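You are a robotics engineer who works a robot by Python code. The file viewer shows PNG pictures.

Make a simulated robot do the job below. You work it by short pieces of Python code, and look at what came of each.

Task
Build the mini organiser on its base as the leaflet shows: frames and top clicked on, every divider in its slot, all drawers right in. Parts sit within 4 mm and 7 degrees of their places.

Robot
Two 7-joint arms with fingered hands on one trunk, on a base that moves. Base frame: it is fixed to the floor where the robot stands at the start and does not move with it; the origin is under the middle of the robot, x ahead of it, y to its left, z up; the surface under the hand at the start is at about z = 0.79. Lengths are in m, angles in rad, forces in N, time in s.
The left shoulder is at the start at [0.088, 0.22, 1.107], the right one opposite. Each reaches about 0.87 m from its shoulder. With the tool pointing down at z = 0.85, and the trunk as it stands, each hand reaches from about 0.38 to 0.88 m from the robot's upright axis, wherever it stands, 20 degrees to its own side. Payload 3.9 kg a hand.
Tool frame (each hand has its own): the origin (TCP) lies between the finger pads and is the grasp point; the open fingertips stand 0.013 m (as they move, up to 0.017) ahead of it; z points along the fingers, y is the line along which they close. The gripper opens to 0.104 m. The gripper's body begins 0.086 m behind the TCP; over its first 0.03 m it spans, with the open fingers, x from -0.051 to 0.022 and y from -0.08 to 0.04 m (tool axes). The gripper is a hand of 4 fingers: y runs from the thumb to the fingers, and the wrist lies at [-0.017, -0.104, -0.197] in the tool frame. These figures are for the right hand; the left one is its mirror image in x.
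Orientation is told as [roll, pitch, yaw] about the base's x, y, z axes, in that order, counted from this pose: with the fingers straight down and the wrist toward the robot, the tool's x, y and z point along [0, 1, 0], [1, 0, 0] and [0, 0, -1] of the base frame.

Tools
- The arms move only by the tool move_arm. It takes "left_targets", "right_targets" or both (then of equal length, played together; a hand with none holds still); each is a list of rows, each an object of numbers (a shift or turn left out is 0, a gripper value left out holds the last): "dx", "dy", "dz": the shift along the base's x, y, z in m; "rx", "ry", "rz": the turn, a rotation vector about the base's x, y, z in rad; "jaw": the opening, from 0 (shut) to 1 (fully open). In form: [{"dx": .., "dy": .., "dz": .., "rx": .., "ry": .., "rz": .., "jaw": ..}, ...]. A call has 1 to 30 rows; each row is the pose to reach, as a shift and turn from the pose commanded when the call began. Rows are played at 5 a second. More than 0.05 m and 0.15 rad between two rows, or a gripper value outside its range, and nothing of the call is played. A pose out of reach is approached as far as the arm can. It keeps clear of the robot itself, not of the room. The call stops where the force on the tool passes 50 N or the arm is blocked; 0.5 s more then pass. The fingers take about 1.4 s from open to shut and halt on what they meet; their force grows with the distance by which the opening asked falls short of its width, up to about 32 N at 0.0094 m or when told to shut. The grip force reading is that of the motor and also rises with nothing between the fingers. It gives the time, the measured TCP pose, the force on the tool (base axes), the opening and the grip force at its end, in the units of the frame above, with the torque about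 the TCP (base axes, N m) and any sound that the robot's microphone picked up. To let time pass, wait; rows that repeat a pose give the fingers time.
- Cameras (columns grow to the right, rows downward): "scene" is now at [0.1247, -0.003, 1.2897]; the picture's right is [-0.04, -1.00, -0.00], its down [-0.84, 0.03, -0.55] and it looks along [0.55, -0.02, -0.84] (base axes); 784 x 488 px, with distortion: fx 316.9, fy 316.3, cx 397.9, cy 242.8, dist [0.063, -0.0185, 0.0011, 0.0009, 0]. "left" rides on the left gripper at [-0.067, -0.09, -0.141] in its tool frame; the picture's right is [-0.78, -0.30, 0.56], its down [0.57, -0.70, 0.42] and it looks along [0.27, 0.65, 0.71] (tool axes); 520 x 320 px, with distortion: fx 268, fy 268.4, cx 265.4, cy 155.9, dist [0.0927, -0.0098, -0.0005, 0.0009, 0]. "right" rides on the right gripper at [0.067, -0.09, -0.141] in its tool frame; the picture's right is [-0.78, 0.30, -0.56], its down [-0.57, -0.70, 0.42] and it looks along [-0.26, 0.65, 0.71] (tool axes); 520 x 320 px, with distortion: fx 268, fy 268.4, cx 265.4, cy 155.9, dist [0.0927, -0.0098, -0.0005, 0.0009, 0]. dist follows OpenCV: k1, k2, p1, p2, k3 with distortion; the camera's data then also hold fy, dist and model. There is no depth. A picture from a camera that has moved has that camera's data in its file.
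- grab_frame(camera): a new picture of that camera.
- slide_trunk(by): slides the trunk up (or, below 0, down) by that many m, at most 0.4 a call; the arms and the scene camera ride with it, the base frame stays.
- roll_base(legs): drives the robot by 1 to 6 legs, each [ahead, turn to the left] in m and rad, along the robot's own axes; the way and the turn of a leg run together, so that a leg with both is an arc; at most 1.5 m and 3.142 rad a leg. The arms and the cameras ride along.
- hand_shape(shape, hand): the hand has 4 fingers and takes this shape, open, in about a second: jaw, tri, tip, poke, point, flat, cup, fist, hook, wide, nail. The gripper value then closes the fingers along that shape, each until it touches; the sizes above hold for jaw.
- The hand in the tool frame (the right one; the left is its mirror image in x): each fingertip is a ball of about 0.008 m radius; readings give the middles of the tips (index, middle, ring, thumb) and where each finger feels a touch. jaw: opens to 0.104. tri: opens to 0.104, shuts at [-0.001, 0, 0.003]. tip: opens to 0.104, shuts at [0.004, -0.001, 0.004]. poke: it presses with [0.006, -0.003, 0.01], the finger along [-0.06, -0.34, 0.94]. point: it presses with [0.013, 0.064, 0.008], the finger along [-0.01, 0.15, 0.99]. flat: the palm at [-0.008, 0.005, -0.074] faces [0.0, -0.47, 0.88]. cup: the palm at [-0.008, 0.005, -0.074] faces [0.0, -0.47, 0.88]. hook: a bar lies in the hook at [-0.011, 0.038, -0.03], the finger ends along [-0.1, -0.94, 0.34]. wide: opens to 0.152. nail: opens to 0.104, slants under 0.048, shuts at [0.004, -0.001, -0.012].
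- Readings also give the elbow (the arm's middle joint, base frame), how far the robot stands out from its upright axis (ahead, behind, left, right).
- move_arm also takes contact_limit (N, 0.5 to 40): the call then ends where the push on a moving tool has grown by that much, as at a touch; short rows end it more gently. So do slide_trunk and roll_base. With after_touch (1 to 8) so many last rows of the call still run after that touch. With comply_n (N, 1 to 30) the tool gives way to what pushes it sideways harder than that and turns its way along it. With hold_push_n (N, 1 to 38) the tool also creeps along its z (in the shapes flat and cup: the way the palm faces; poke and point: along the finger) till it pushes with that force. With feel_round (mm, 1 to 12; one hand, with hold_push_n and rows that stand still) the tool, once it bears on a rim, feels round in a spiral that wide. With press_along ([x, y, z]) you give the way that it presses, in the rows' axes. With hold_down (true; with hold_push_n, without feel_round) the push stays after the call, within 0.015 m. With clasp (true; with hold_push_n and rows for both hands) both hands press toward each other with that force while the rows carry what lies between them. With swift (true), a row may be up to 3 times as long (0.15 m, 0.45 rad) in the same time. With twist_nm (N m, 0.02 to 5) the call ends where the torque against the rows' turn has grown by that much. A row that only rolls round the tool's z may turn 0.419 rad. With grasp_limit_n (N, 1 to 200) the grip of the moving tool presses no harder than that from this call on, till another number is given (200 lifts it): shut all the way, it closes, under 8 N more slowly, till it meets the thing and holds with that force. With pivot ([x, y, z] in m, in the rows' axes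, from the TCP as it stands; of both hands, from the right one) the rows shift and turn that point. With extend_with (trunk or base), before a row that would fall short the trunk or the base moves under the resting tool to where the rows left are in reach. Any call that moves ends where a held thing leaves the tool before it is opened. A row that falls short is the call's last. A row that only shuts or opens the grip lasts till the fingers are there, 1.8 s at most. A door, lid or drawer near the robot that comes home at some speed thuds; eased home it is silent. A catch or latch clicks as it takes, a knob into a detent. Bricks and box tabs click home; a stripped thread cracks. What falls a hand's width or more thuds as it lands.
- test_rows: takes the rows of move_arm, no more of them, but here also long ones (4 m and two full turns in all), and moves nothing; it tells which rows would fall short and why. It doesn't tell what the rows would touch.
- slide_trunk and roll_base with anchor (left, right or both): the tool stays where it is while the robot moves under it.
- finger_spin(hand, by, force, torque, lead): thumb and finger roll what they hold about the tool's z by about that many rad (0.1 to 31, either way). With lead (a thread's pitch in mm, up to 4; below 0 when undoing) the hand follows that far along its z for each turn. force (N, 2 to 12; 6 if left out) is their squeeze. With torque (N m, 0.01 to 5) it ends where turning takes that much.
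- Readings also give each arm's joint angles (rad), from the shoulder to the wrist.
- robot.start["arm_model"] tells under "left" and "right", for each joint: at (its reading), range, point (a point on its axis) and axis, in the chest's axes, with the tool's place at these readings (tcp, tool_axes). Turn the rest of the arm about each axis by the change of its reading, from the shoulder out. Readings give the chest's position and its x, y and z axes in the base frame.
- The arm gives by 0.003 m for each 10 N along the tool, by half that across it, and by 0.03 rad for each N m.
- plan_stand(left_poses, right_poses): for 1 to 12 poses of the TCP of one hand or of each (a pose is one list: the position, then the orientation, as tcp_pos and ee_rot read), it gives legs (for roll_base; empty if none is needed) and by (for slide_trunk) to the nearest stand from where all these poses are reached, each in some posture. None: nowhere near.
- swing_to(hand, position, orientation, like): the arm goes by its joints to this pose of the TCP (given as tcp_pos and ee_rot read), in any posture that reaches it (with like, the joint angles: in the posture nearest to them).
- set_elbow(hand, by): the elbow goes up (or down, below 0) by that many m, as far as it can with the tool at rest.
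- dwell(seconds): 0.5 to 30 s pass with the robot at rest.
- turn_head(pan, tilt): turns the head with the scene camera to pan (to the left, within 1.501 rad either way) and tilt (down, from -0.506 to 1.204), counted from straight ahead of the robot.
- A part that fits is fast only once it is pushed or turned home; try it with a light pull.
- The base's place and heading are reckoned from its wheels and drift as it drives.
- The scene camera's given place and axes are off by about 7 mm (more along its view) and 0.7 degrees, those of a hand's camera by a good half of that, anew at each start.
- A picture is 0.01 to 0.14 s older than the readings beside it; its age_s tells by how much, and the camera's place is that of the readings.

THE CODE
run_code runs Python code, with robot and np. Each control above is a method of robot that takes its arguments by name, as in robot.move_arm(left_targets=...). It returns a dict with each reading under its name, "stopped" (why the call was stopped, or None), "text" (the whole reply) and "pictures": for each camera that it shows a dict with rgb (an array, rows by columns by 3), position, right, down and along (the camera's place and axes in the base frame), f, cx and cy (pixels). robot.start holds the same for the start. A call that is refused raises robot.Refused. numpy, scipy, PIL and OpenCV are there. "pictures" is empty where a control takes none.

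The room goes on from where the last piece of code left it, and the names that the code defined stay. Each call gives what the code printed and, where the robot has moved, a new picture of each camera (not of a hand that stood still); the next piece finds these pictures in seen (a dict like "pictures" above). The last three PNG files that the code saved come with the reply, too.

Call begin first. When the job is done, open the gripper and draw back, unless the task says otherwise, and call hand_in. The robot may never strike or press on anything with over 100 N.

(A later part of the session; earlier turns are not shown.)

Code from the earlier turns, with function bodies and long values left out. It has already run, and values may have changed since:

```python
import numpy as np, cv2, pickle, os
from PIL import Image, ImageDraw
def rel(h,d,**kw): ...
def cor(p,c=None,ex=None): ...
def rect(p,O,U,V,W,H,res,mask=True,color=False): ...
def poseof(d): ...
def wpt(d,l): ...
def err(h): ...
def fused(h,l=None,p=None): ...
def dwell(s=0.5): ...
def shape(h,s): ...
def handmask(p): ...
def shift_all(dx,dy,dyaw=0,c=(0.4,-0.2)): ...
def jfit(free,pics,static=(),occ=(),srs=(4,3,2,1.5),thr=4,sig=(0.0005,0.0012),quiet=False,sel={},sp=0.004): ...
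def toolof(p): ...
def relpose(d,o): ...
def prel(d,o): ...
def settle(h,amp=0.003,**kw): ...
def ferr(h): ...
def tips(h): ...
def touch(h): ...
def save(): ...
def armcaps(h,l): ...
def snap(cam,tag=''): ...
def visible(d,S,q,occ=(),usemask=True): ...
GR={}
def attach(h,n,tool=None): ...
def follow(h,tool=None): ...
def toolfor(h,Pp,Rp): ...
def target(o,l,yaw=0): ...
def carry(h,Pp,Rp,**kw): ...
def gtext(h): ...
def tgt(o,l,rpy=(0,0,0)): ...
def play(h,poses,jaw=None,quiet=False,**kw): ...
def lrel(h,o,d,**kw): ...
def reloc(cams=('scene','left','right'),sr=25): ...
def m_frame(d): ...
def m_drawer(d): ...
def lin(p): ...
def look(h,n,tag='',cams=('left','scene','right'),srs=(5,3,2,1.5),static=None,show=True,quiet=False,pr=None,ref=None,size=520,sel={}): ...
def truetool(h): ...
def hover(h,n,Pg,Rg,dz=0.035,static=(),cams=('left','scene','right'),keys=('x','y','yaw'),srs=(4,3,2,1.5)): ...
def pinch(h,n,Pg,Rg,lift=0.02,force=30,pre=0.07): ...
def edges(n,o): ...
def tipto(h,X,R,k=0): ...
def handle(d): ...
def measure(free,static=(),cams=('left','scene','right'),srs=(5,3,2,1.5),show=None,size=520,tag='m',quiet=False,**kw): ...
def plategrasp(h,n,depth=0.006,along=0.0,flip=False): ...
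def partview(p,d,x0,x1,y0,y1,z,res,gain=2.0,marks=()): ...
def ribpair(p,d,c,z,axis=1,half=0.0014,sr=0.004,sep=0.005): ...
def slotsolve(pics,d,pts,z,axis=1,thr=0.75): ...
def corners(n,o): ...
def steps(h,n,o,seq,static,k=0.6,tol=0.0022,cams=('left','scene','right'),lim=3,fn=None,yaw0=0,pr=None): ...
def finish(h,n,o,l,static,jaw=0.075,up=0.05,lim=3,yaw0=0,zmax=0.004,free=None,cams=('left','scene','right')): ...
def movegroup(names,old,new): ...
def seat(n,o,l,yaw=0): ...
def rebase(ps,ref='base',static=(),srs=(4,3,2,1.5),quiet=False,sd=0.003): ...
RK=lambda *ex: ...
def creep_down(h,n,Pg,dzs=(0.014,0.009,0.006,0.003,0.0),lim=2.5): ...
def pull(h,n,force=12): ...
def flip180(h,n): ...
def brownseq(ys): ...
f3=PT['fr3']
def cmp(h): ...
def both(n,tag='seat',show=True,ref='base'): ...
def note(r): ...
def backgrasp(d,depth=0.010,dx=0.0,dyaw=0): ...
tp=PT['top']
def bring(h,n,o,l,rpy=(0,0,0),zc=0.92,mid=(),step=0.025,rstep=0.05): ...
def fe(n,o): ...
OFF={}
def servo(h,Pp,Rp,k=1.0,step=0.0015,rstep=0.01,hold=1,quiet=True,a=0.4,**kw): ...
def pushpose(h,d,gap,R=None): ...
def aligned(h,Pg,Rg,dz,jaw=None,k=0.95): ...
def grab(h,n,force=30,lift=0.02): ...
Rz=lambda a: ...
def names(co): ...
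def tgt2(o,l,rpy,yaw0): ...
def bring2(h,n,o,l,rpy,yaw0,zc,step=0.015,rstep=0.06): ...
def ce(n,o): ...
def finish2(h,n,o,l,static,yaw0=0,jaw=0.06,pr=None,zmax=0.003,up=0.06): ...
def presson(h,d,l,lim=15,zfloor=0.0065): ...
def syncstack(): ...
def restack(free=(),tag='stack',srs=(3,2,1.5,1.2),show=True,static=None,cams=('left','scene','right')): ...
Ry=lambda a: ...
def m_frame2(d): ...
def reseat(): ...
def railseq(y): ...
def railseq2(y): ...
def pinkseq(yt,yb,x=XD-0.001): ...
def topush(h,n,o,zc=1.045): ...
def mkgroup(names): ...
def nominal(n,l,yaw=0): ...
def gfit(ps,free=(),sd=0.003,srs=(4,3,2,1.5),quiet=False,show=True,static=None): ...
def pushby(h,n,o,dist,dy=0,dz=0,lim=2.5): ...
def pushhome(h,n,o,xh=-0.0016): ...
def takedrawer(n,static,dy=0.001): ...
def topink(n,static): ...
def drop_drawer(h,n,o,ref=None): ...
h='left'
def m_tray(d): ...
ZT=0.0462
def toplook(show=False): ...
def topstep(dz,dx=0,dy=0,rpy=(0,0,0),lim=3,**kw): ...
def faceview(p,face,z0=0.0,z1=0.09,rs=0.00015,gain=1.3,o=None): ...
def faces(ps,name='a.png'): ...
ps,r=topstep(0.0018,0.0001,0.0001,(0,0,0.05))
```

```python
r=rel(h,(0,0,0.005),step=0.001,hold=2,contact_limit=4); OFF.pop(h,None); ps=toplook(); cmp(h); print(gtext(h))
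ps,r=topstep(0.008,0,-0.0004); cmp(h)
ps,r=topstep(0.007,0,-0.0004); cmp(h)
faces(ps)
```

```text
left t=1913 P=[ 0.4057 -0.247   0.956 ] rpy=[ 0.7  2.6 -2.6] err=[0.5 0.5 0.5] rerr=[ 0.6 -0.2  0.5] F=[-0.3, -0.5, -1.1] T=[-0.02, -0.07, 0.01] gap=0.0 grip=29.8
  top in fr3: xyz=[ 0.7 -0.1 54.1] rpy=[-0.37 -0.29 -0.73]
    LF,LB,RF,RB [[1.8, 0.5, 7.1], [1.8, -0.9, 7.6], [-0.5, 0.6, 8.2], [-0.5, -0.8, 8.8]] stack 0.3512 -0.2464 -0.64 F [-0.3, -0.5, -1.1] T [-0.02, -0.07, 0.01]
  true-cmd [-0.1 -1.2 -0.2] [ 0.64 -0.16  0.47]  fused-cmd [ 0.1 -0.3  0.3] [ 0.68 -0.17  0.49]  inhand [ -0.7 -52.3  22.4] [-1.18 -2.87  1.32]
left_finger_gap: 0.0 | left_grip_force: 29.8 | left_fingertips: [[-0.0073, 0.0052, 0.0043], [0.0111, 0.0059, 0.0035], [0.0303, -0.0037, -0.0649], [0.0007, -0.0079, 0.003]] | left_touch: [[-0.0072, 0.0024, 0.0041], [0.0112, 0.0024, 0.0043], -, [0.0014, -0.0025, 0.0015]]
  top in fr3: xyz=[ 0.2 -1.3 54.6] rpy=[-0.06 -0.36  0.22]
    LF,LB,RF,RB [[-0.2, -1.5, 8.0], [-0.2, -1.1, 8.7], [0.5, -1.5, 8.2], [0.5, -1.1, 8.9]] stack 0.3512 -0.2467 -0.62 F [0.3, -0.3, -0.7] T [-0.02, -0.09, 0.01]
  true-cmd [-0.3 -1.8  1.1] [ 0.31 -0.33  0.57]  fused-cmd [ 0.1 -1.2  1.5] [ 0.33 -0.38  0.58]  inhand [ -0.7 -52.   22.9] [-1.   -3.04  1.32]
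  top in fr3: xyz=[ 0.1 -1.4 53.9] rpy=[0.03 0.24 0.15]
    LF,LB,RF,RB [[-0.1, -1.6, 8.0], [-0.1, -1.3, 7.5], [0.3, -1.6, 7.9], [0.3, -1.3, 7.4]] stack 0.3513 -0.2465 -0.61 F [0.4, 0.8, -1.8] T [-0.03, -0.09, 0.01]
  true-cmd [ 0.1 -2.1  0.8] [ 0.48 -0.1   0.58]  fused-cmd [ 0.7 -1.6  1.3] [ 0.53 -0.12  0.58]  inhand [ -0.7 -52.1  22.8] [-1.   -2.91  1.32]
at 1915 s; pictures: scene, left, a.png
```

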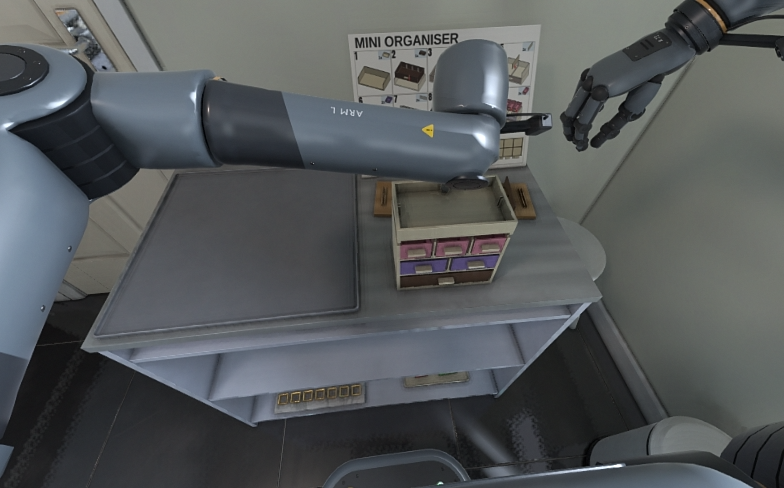

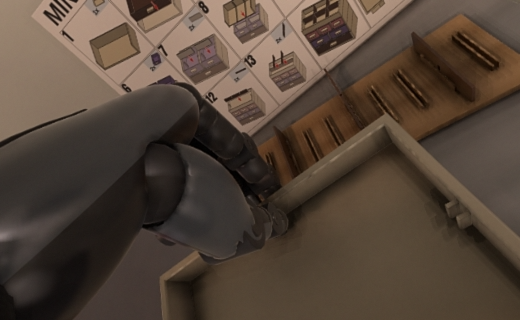

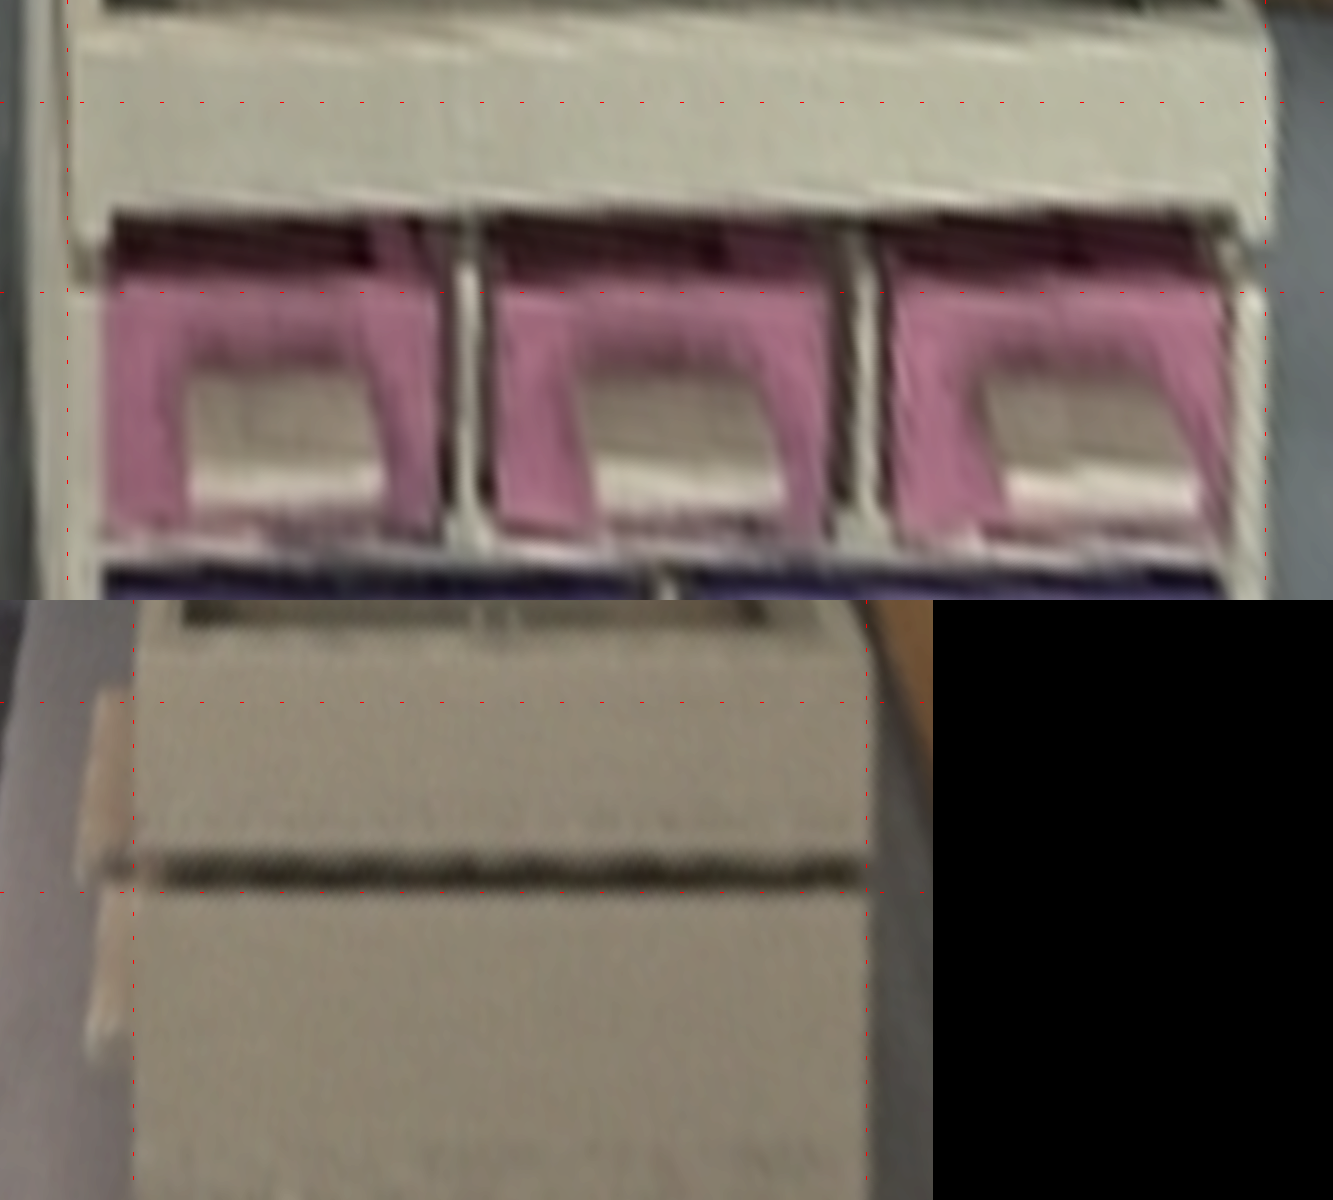

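```python
ps,r=topstep(0.0075,0.0008,-0.0008,(1.2,1.2,0)); cmp(h)
ps,r=topstep(0.006,0.0008,-0.0008,(1.2,1.2,0)); cmp(h)
faces(ps)
```

```text
top in fr3: xyz=[ 1.2  0.3 53.3] rpy=[ 1.2   1.26 -0.26]
    LF,LB,RF,RB [[1.7, 0.5, 10.2], [1.7, 0.0, 7.7], [0.8, 0.6, 6.4], [0.8, 0.1, 4.0]] stack 0.351 -0.2464 -0.6 F [0.7, -0.3, -1.3] T [0.0, -0.1, 0.0]
  true-cmd [-0.1 -0.6  0.5] [ 0.62 -0.22  0.19]  fused-cmd [-0.  -0.2  0.3] [ 0.64 -0.22  0.19]  inhand [ -0.8 -51.8  23.1] [-1.16 -2.8   1.35]
  top in fr3: xyz=[ 1.2 -1.4 52.3] rpy=[1.13 1.12 0.28]
    LF,LB,RF,RB [[0.8, -1.7, 8.9], [0.8, -1.2, 6.8], [1.6, -1.7, 5.4], [1.6, -1.2, 3.2]] stack 0.3512 -0.2464 -0.63 F [0.1, 1.0, -0.9] T [0.02, -0.05, 0.01]
  true-cmd [ 0.6 -1.6  0.6] [ 0.51 -0.14  0.59]  fused-cmd [ 1.1 -1.5  0.4] [ 0.53 -0.13  0.57]  inhand [ -0.9 -51.9  23.2] [-1.22 -2.92  1.38]
at 1917 s; pictures: scene, a.png
```

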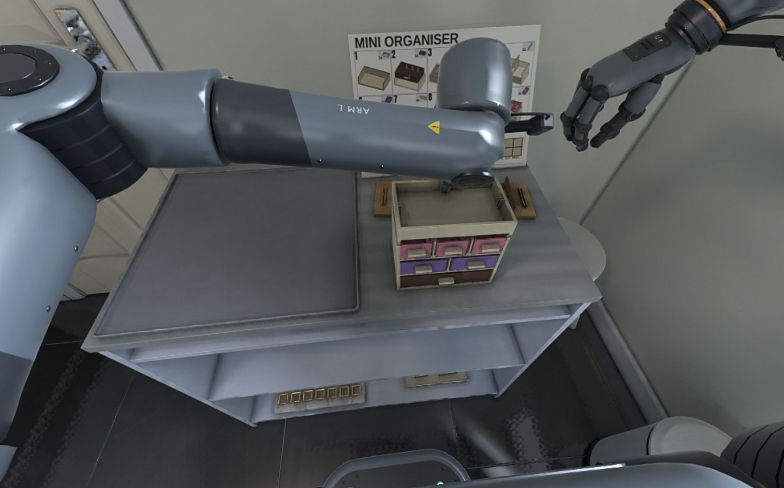

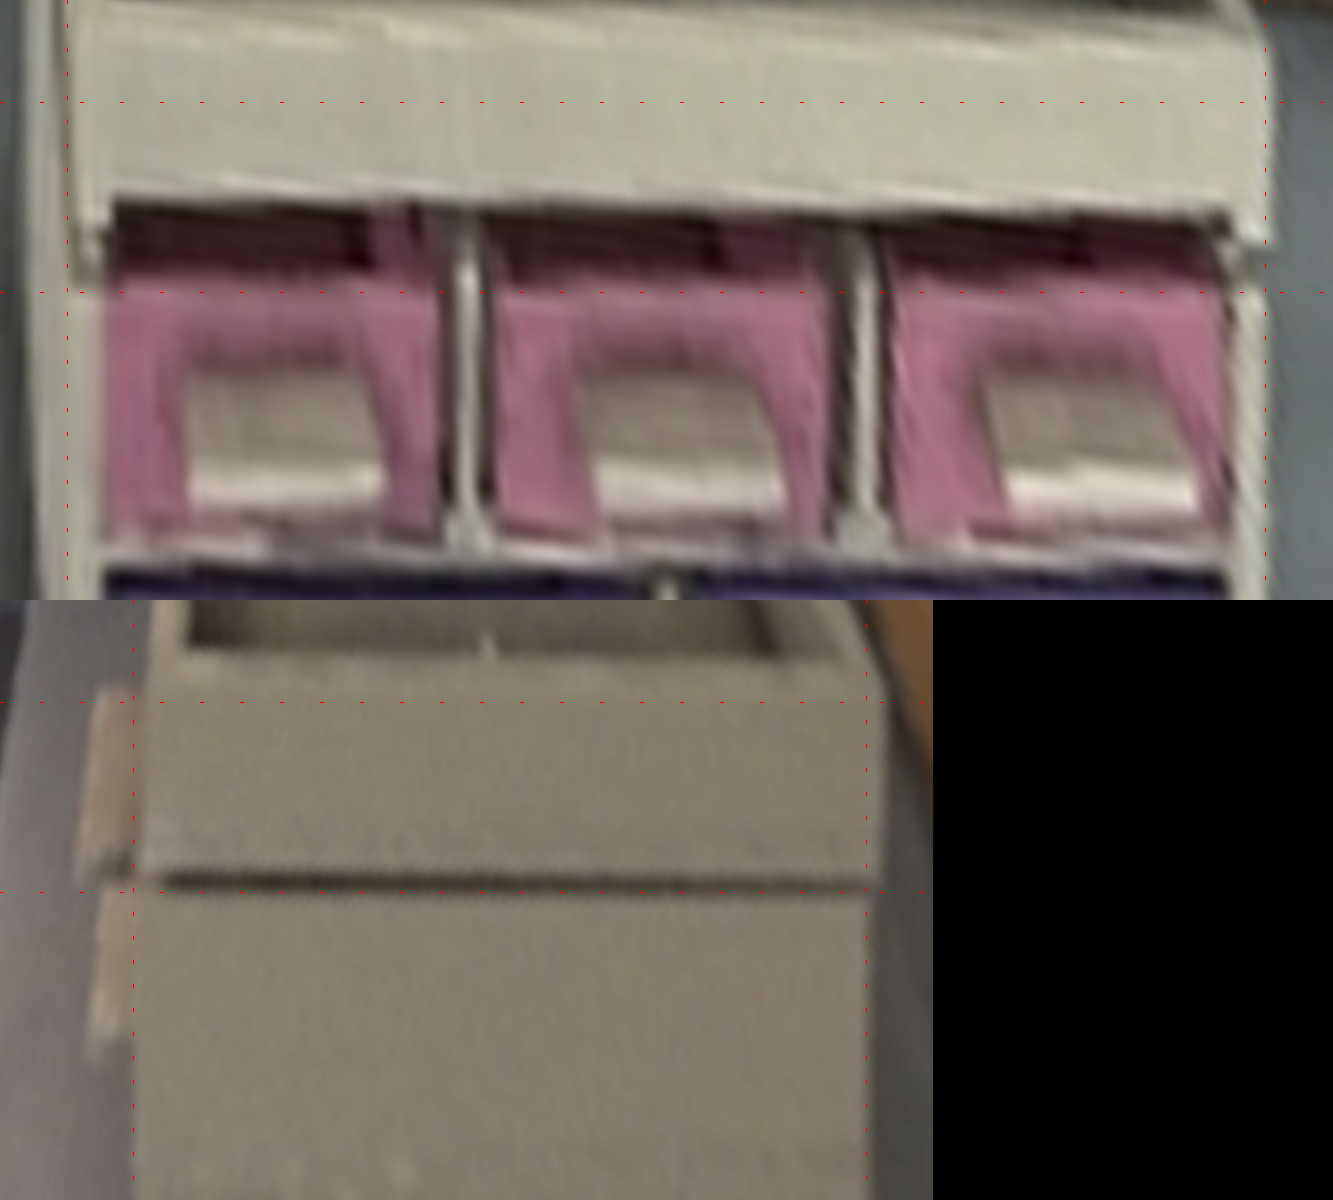

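```python
ps,r=topstep(0.005,0.0003,-0.0006,(1.2,1.2,0)); cmp(h)
ps,r=topstep(0.0045,-0.0001,-0.0002,(1.2,1.2,0)); cmp(h)
faces(ps)
```

```text
top in fr3: xyz=[-0.  -1.4 51.7] rpy=[1.21 1.   0.27]
    LF,LB,RF,RB [[-0.4, -1.7, 8.4], [-0.4, -1.2, 6.5], [0.4, -1.7, 4.6], [0.4, -1.1, 2.7]] stack 0.3512 -0.2465 -0.62 F [-0.5, -0.4, -2.0] T [0.01, -0.09, -0.01]
  true-cmd [ 0.2 -2.   0.6] [ 0.47 -0.23  0.75]  fused-cmd [ 0.7 -1.4  0.9] [ 0.48 -0.22  0.74]  inhand [ -0.7 -52.2  22.6] [-1.16 -3.06  1.37]
  top in fr3: xyz=[-0.1 -1.1 50.3] rpy=[1.36 1.41 0.45]
    LF,LB,RF,RB [[-0.7, -1.5, 7.6], [-0.7, -0.7, 4.9], [0.6, -1.5, 3.3], [0.6, -0.6, 0.6]] stack 0.3511 -0.2464 -0.64 F [0.0, -0.6, -0.9] T [0.02, -0.05, -0.01]
  true-cmd [-0.3 -1.6  0.9] [ 0.57 -0.05  0.32]  fused-cmd [ 0.1 -1.3  0.8] [ 0.56 -0.02  0.32]  inhand [ -1.8 -51.7  23.4] [-1.12 -2.97  2.06]
at 1919 s; pictures: scene, a.png
```

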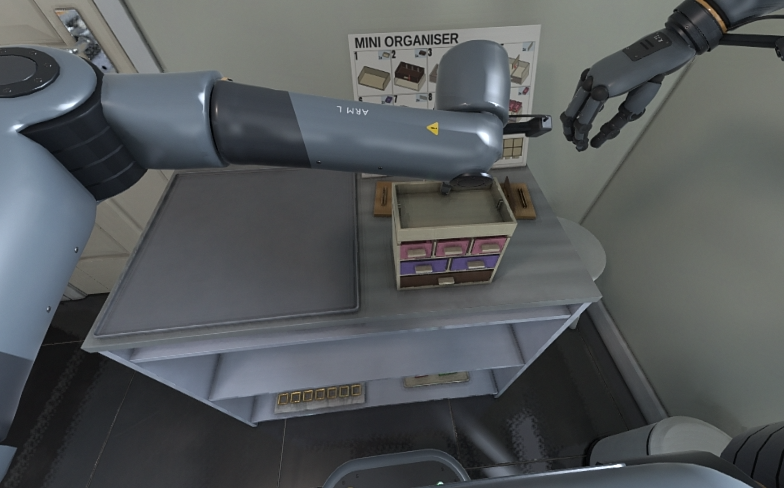

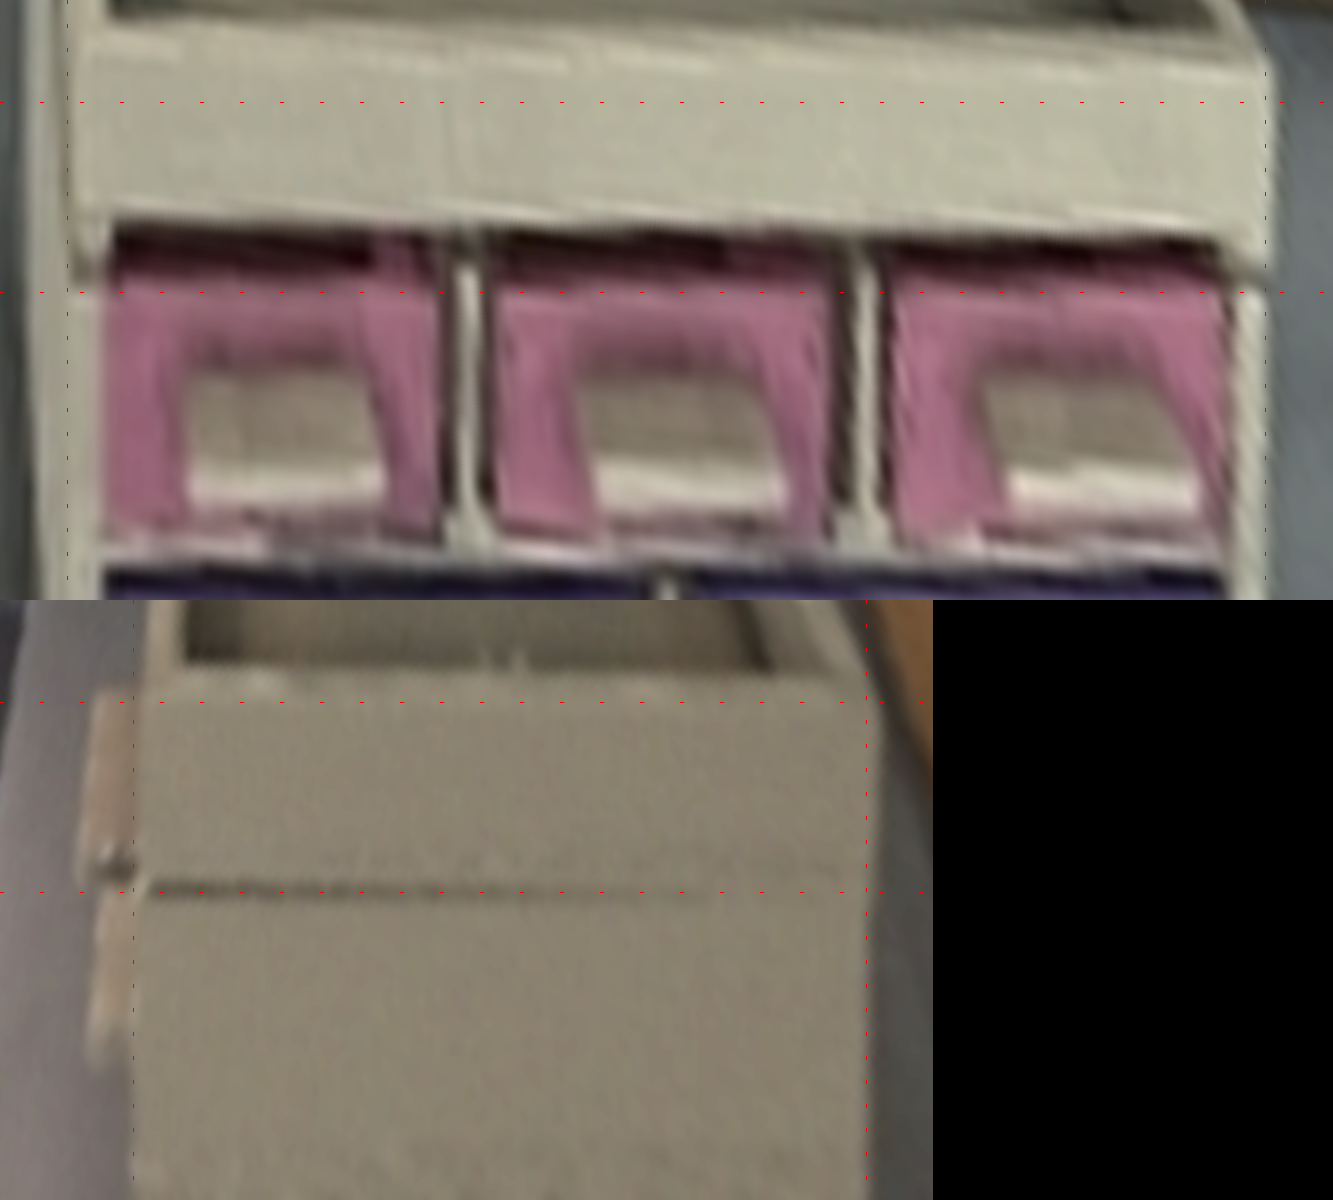

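```python
ps,r=topstep(0.0043,0.0007,-0.0001,(1.2,0.7,-0.1)); cmp(h)
ps,r=topstep(0.004,0.0007,0.0001,(1.1,0.4,-0.1)); cmp(h)
faces(ps)
```

```text
top in fr3: xyz=[-0.2 -0.2 50.4] rpy=[0.91 0.28 0.51]
    LF,LB,RF,RB [[-1.0, -0.7, 5.9], [-1.0, 0.3, 5.3], [0.6, -0.7, 3.0], [0.6, 0.3, 2.5]] stack 0.3514 -0.2464 -0.6 F [1.0, -0.7, -1.4] T [-0.05, -0.07, -0.01]
  true-cmd [-0.5 -1.   0.4] [ 0.55 -0.15  0.53]  fused-cmd [ 0.2 -0.3  0.9] [ 0.54 -0.18  0.57]  inhand [ -2.5 -51.8  23.2] [-1.47 -3.35  2.66]
  top in fr3: xyz=[ 0.1  0.1 49.8] rpy=[0.83 0.12 0.25]
    LF,LB,RF,RB [[-0.3, -0.2, 5.1], [-0.3, 0.3, 4.8], [0.5, -0.2, 2.5], [0.5, 0.3, 2.2]] stack 0.3514 -0.2465 -0.61 F [-0.9, -2.1, -1.4] T [-0.02, -0.06, 0.02]
  true-cmd [-0.8 -1.1  0.4] [ 0.27 -0.32  0.61]  fused-cmd [-0.3 -0.5  1. ] [ 0.25 -0.36  0.61]  inhand [ -2.8 -51.8  23.2] [-1.48 -3.44  2.9 ]
at 1921 s; pictures: scene, a.png
```

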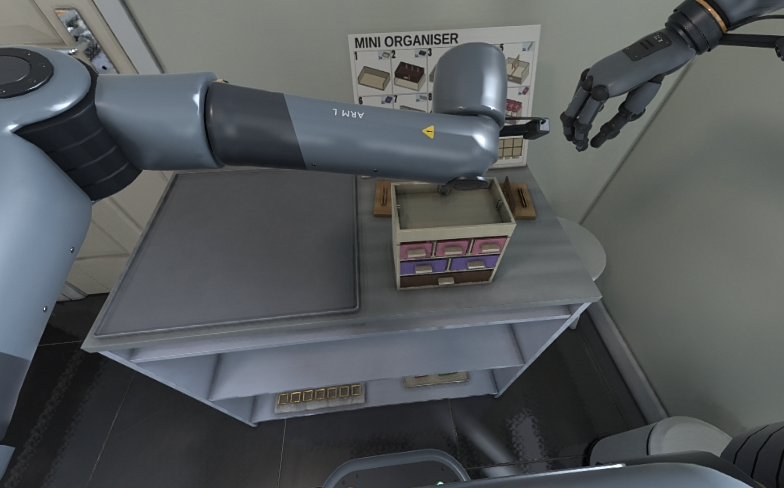

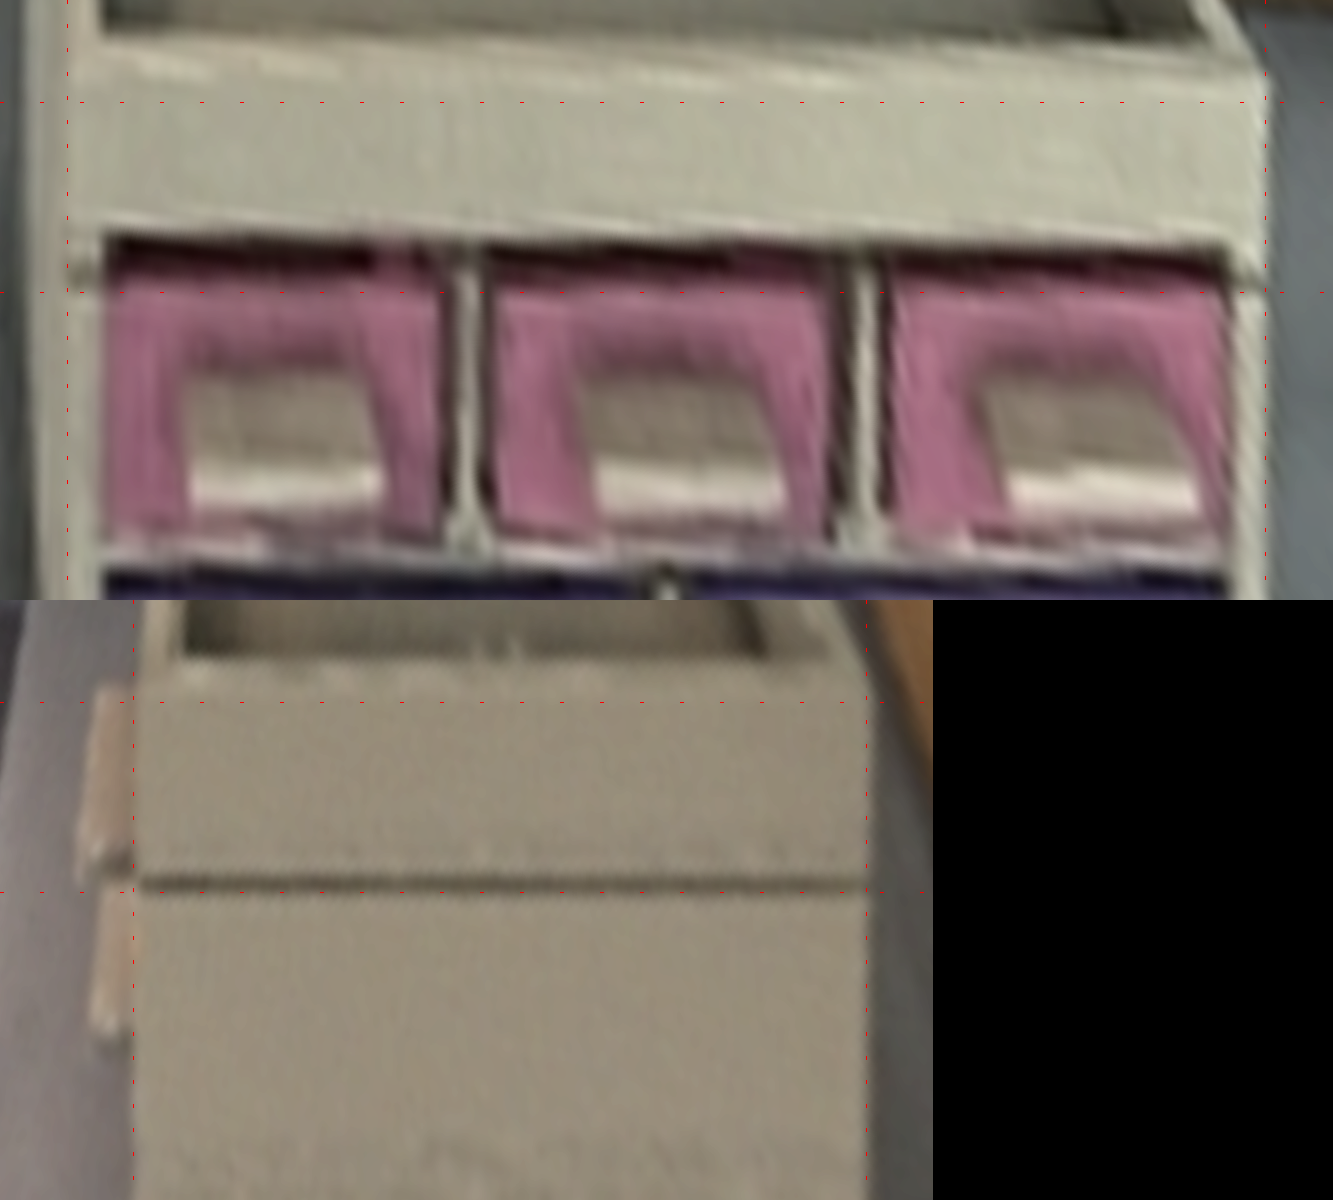

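```python
ps,r=topstep(0.0036,0.0009,0.0001,(0.9,0.3,-0.15)); cmp(h)
ps,r=topstep(0.0027,0.0007,0.0000,(0.4,0.2,-0.1)); cmp(h)
faces(ps)
```

```text
top in fr3: xyz=[ 0.4  0.1 49.3] rpy=[0.98 0.7  0.  ]
    LF,LB,RF,RB [[0.4, 0.1, 5.3], [0.4, 0.1, 4.0], [0.4, 0.1, 2.2], [0.4, 0.1, 0.9]] stack 0.3513 -0.2468 -0.6 F [-0.3, -0.8, -0.7] T [0.04, -0.06, 0.06]
  true-cmd [-0.9 -1.7 -0.3] [0.43 0.1  0.51]  fused-cmd [-0.8 -2.  -0.1] [0.44 0.09 0.51]  inhand [ -2.7 -51.9  23.2] [-1.41 -3.34  3.08]
  top in fr3: xyz=[ 0.7 -0.1 49.6] rpy=[ 0.68  0.13 -0.12]
    LF,LB,RF,RB [[0.9, 0.0, 4.6], [0.9, -0.2, 4.3], [0.5, 0.1, 2.4], [0.5, -0.2, 2.2]] stack 0.3515 -0.2469 -0.6 F [-0.9, -1.0, -1.4] T [0.0, -0.07, 0.03]
  true-cmd [-0.5 -1.6  0.9] [ 0.44 -0.12  0.62]  fused-cmd [-0.4 -1.5  1.1] [ 0.46 -0.12  0.63]  inhand [ -2.5 -51.9  23.2] [-1.13 -3.39  2.97]
at 1923 s; pictures: scene, a.png
```

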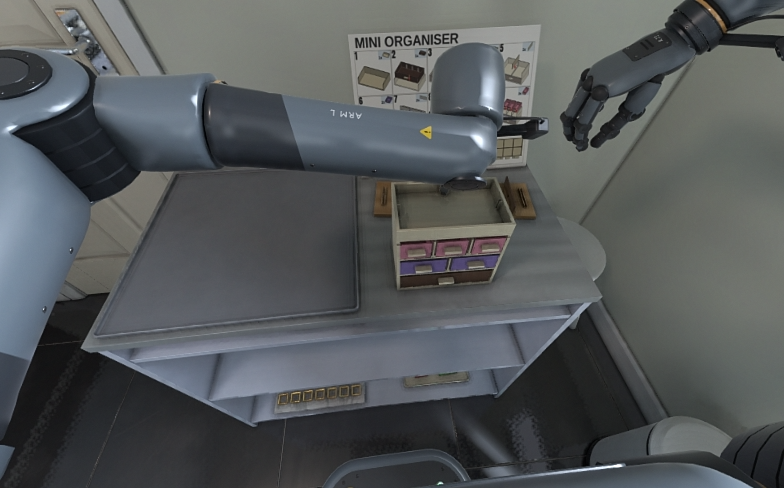

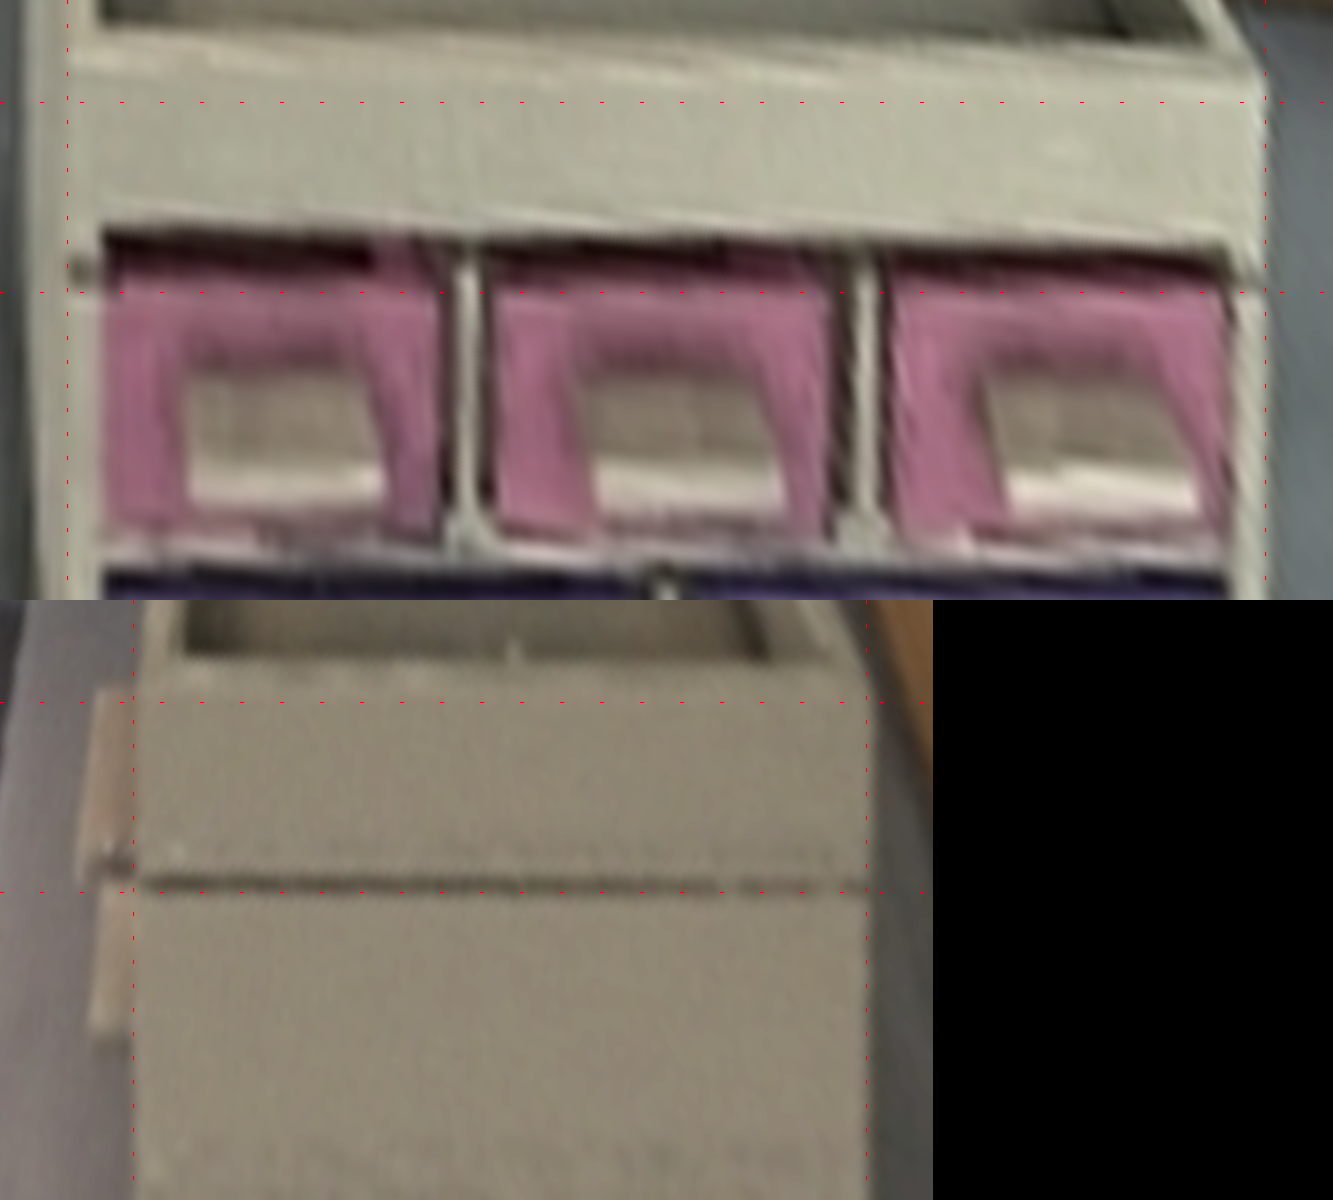

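```python
ps,r=topstep(0.002,0.0004,0.0001,(0.3,0.1,0.05)); cmp(h)
faces(ps)
```

```text
top in fr3: xyz=[ 0.7  0.  49. ] rpy=[ 0.57  0.34 -0.13]
    LF,LB,RF,RB [[1.0, 0.1, 4.0], [0.9, -0.1, 3.4], [0.5, 0.1, 2.2], [0.5, -0.1, 1.6]] stack 0.3517 -0.2467 -0.59 F [-1.3, -0.9, -1.0] T [0.0, -0.05, 0.05]
  true-cmd [ 0.2 -1.8  0.7] [ 0.86 -0.05  0.43]  fused-cmd [ 0.4 -1.6  1.3] [ 0.88 -0.07  0.47]  inhand [ -2.5 -52.2  22.8] [-1.29 -3.21  2.93]
at 1924 s; pictures: scene, a.png
```

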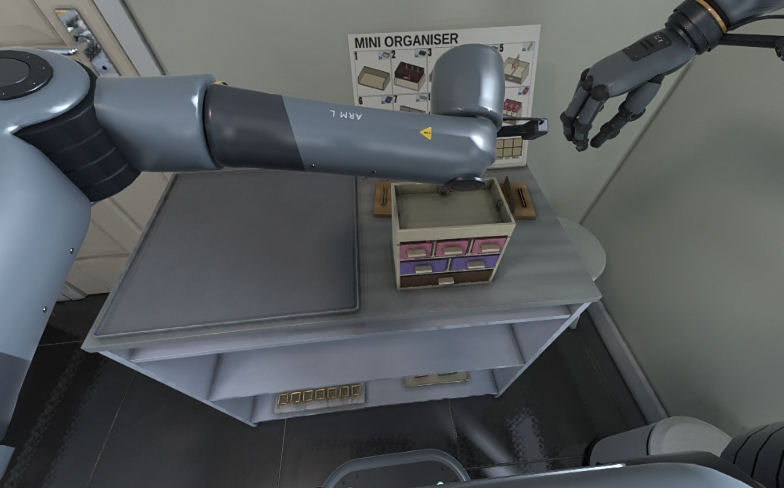

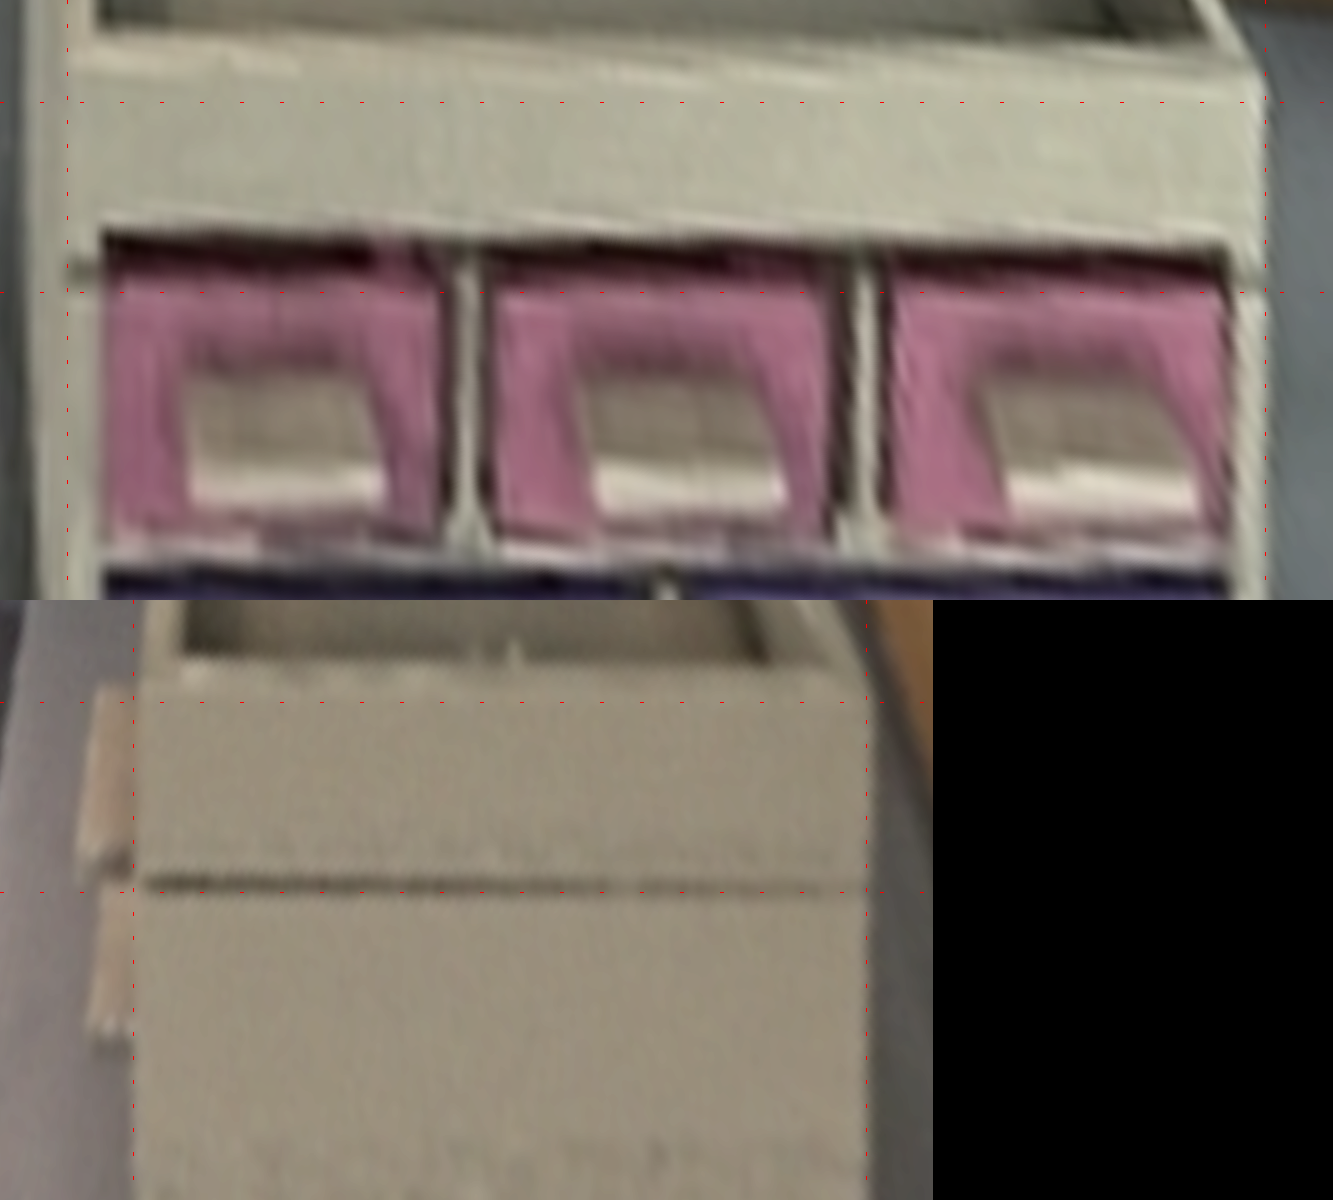

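```python
ps,r=topstep(0.001,0.0002,0.0001,(0.0,0.0,0.1)); cmp(h)
faces(ps)
```

```text
top in fr3: xyz=[ 0.4  0.2 47.3] rpy=[ 0.11 -0.03  0.12]
    LF,LB,RF,RB [[0.2, 0.1, 1.2], [0.2, 0.3, 1.3], [0.6, 0.1, 0.9], [0.6, 0.3, 0.9]] stack 0.3516 -0.2465 -0.62 F [-1.1, -2.8, 0.4] T [-0.02, -0.03, 0.01]
  true-cmd [-0.2 -1.3  0.8] [ 0.57 -0.29  0.41]  fused-cmd [ 0.4 -0.9  0.9] [ 0.58 -0.29  0.39]  inhand [ -2.6 -52.2  22.7] [-1.15 -3.03  3.03]
at 1924 s; pictures: scene, a.png
```

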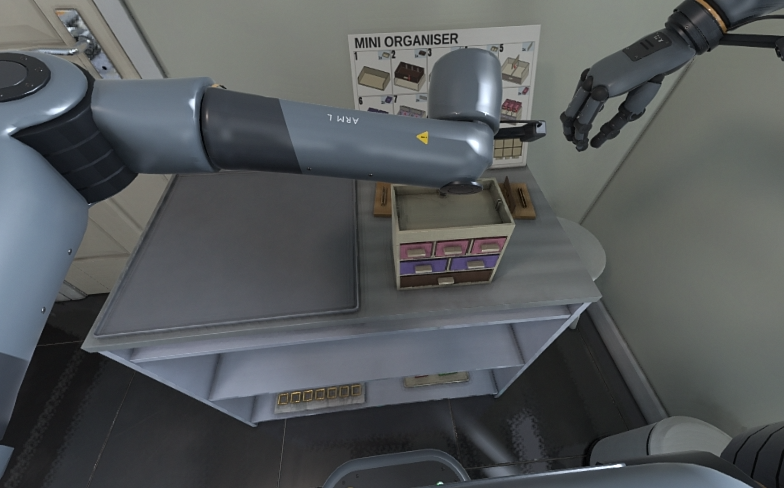

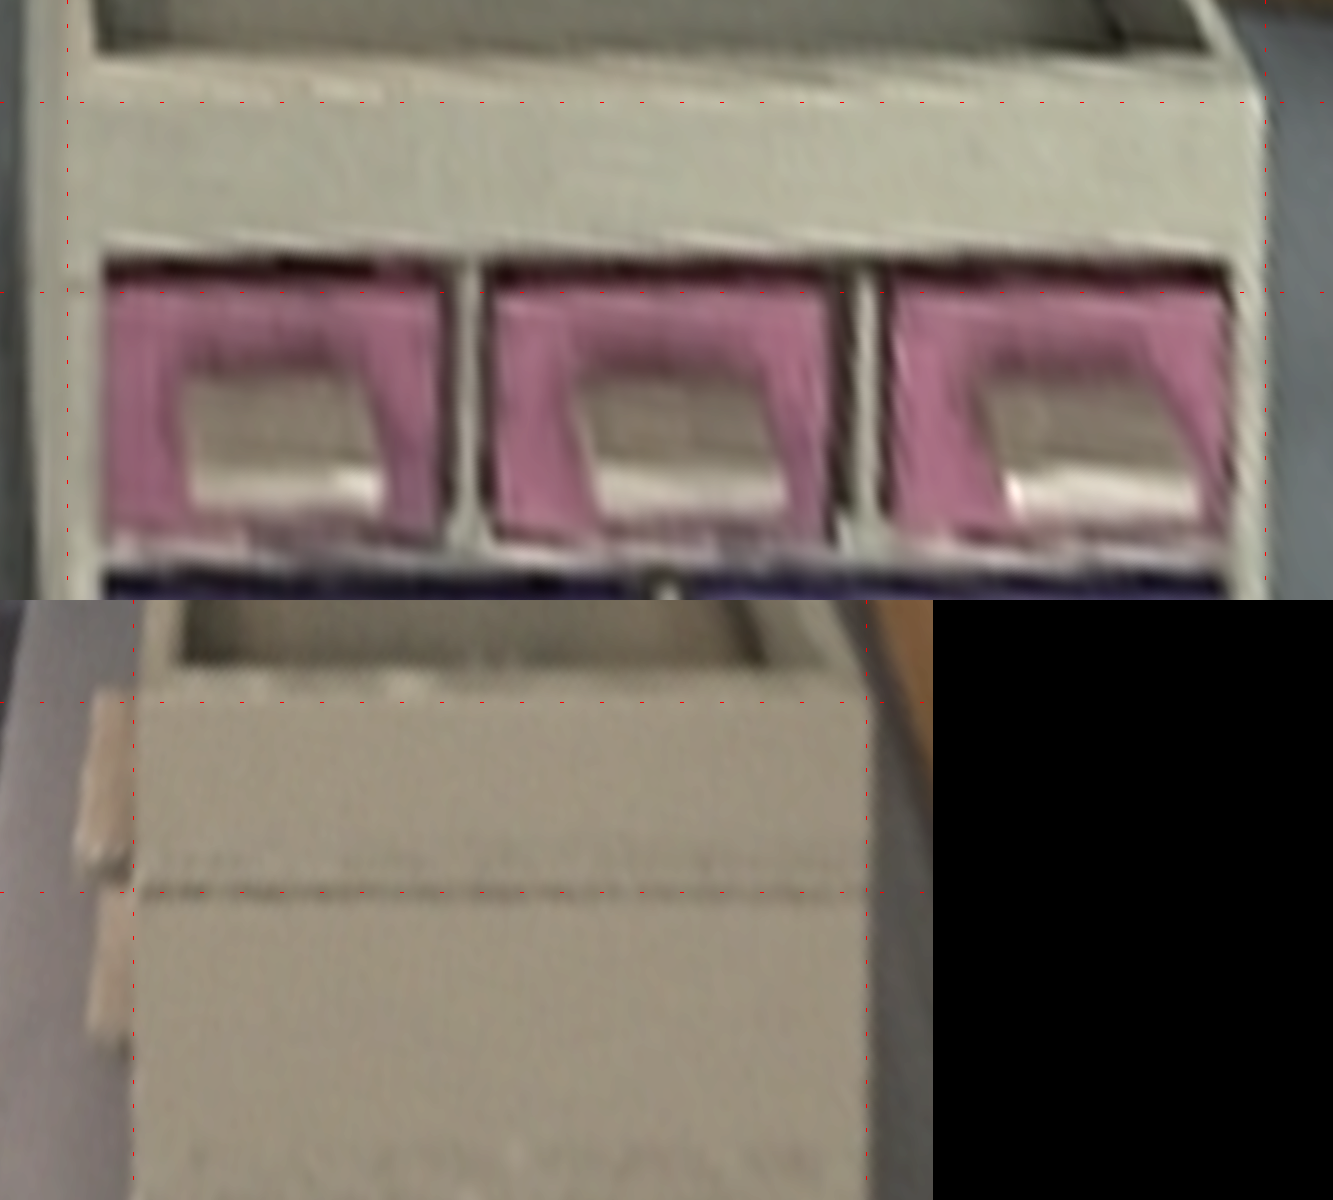

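```python
r=rel(h,(-0.0002,-0.0005,-0.0006),step=0.001,hold=1,contact_limit=3)
r=rel(h,(0,0,0),jaw=0.16,hold=4); print(gtext(h)); GR.pop(h,None)
r=rel(h,(0,0,0.024),step=0.002,contact_limit=3,quiet=True); print(gtext(h)); rel(h,(0,0,0.025),step=0.01,hold=1,quiet=True); dwell()
ps=toplook(); faces(ps)
```

```text
STOP stopped in row 2 (left hand): the force on the tool changed by as much as was asked; the comman
left t=1926 P=[ 0.4065 -0.2476  0.9485] rpy=[ 1.   3.1 -3.6] err=[ 0.9 -1.5  0.9] rerr=[ 0.5 -0.3  0.3] F=[-1.1, 0.7, 0.2] T=[-0.02, -0.04, -0.01] gap=0.0 grip=29.7
left t=1928 P=[ 0.4066 -0.2479  0.9483] rpy=[ 1.1  3.2 -3.4] err=[ 1.  -1.8  0.7] rerr=[ 0.6 -0.1  0.4] F=[-0.6, 0.6, 0.7] T=[0.02, -0.02, -0.02] gap=0.0156 grip=0.2
left_finger_gap: 0.0156 | left_grip_force: 0.2 | left_fingertips: [[-0.0079, 0.0152, 0.0039], [0.0108, 0.0159, 0.0036], [0.0304, -0.007, -0.0541], [0.0002, -0.0169, 0.0031]]
left_finger_gap: 0.0156 | left_grip_force: 0.1 | left_fingertips: [[-0.0079, 0.0152, 0.0039], [0.0108, 0.0159, 0.0036], [0.0304, -0.007, -0.0541], [0.0002, -0.0169, 0.0031]]
  top in fr3: xyz=[ 0.2  0.2 46.8] rpy=[ 0.21 -0.28  0.15]
    LF,LB,RF,RB [[0.0, 0.0, 0.7], [0.0, 0.3, 1.2], [0.5, 0.0, 0.1], [0.5, 0.3, 0.6]] stack 0.3515 -0.2465 -0.63 F [-1.2, 0.0, -0.9] T [0.03, -0.01, 0.01]
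at 1932 s; pictures: scene, left, a.png
```

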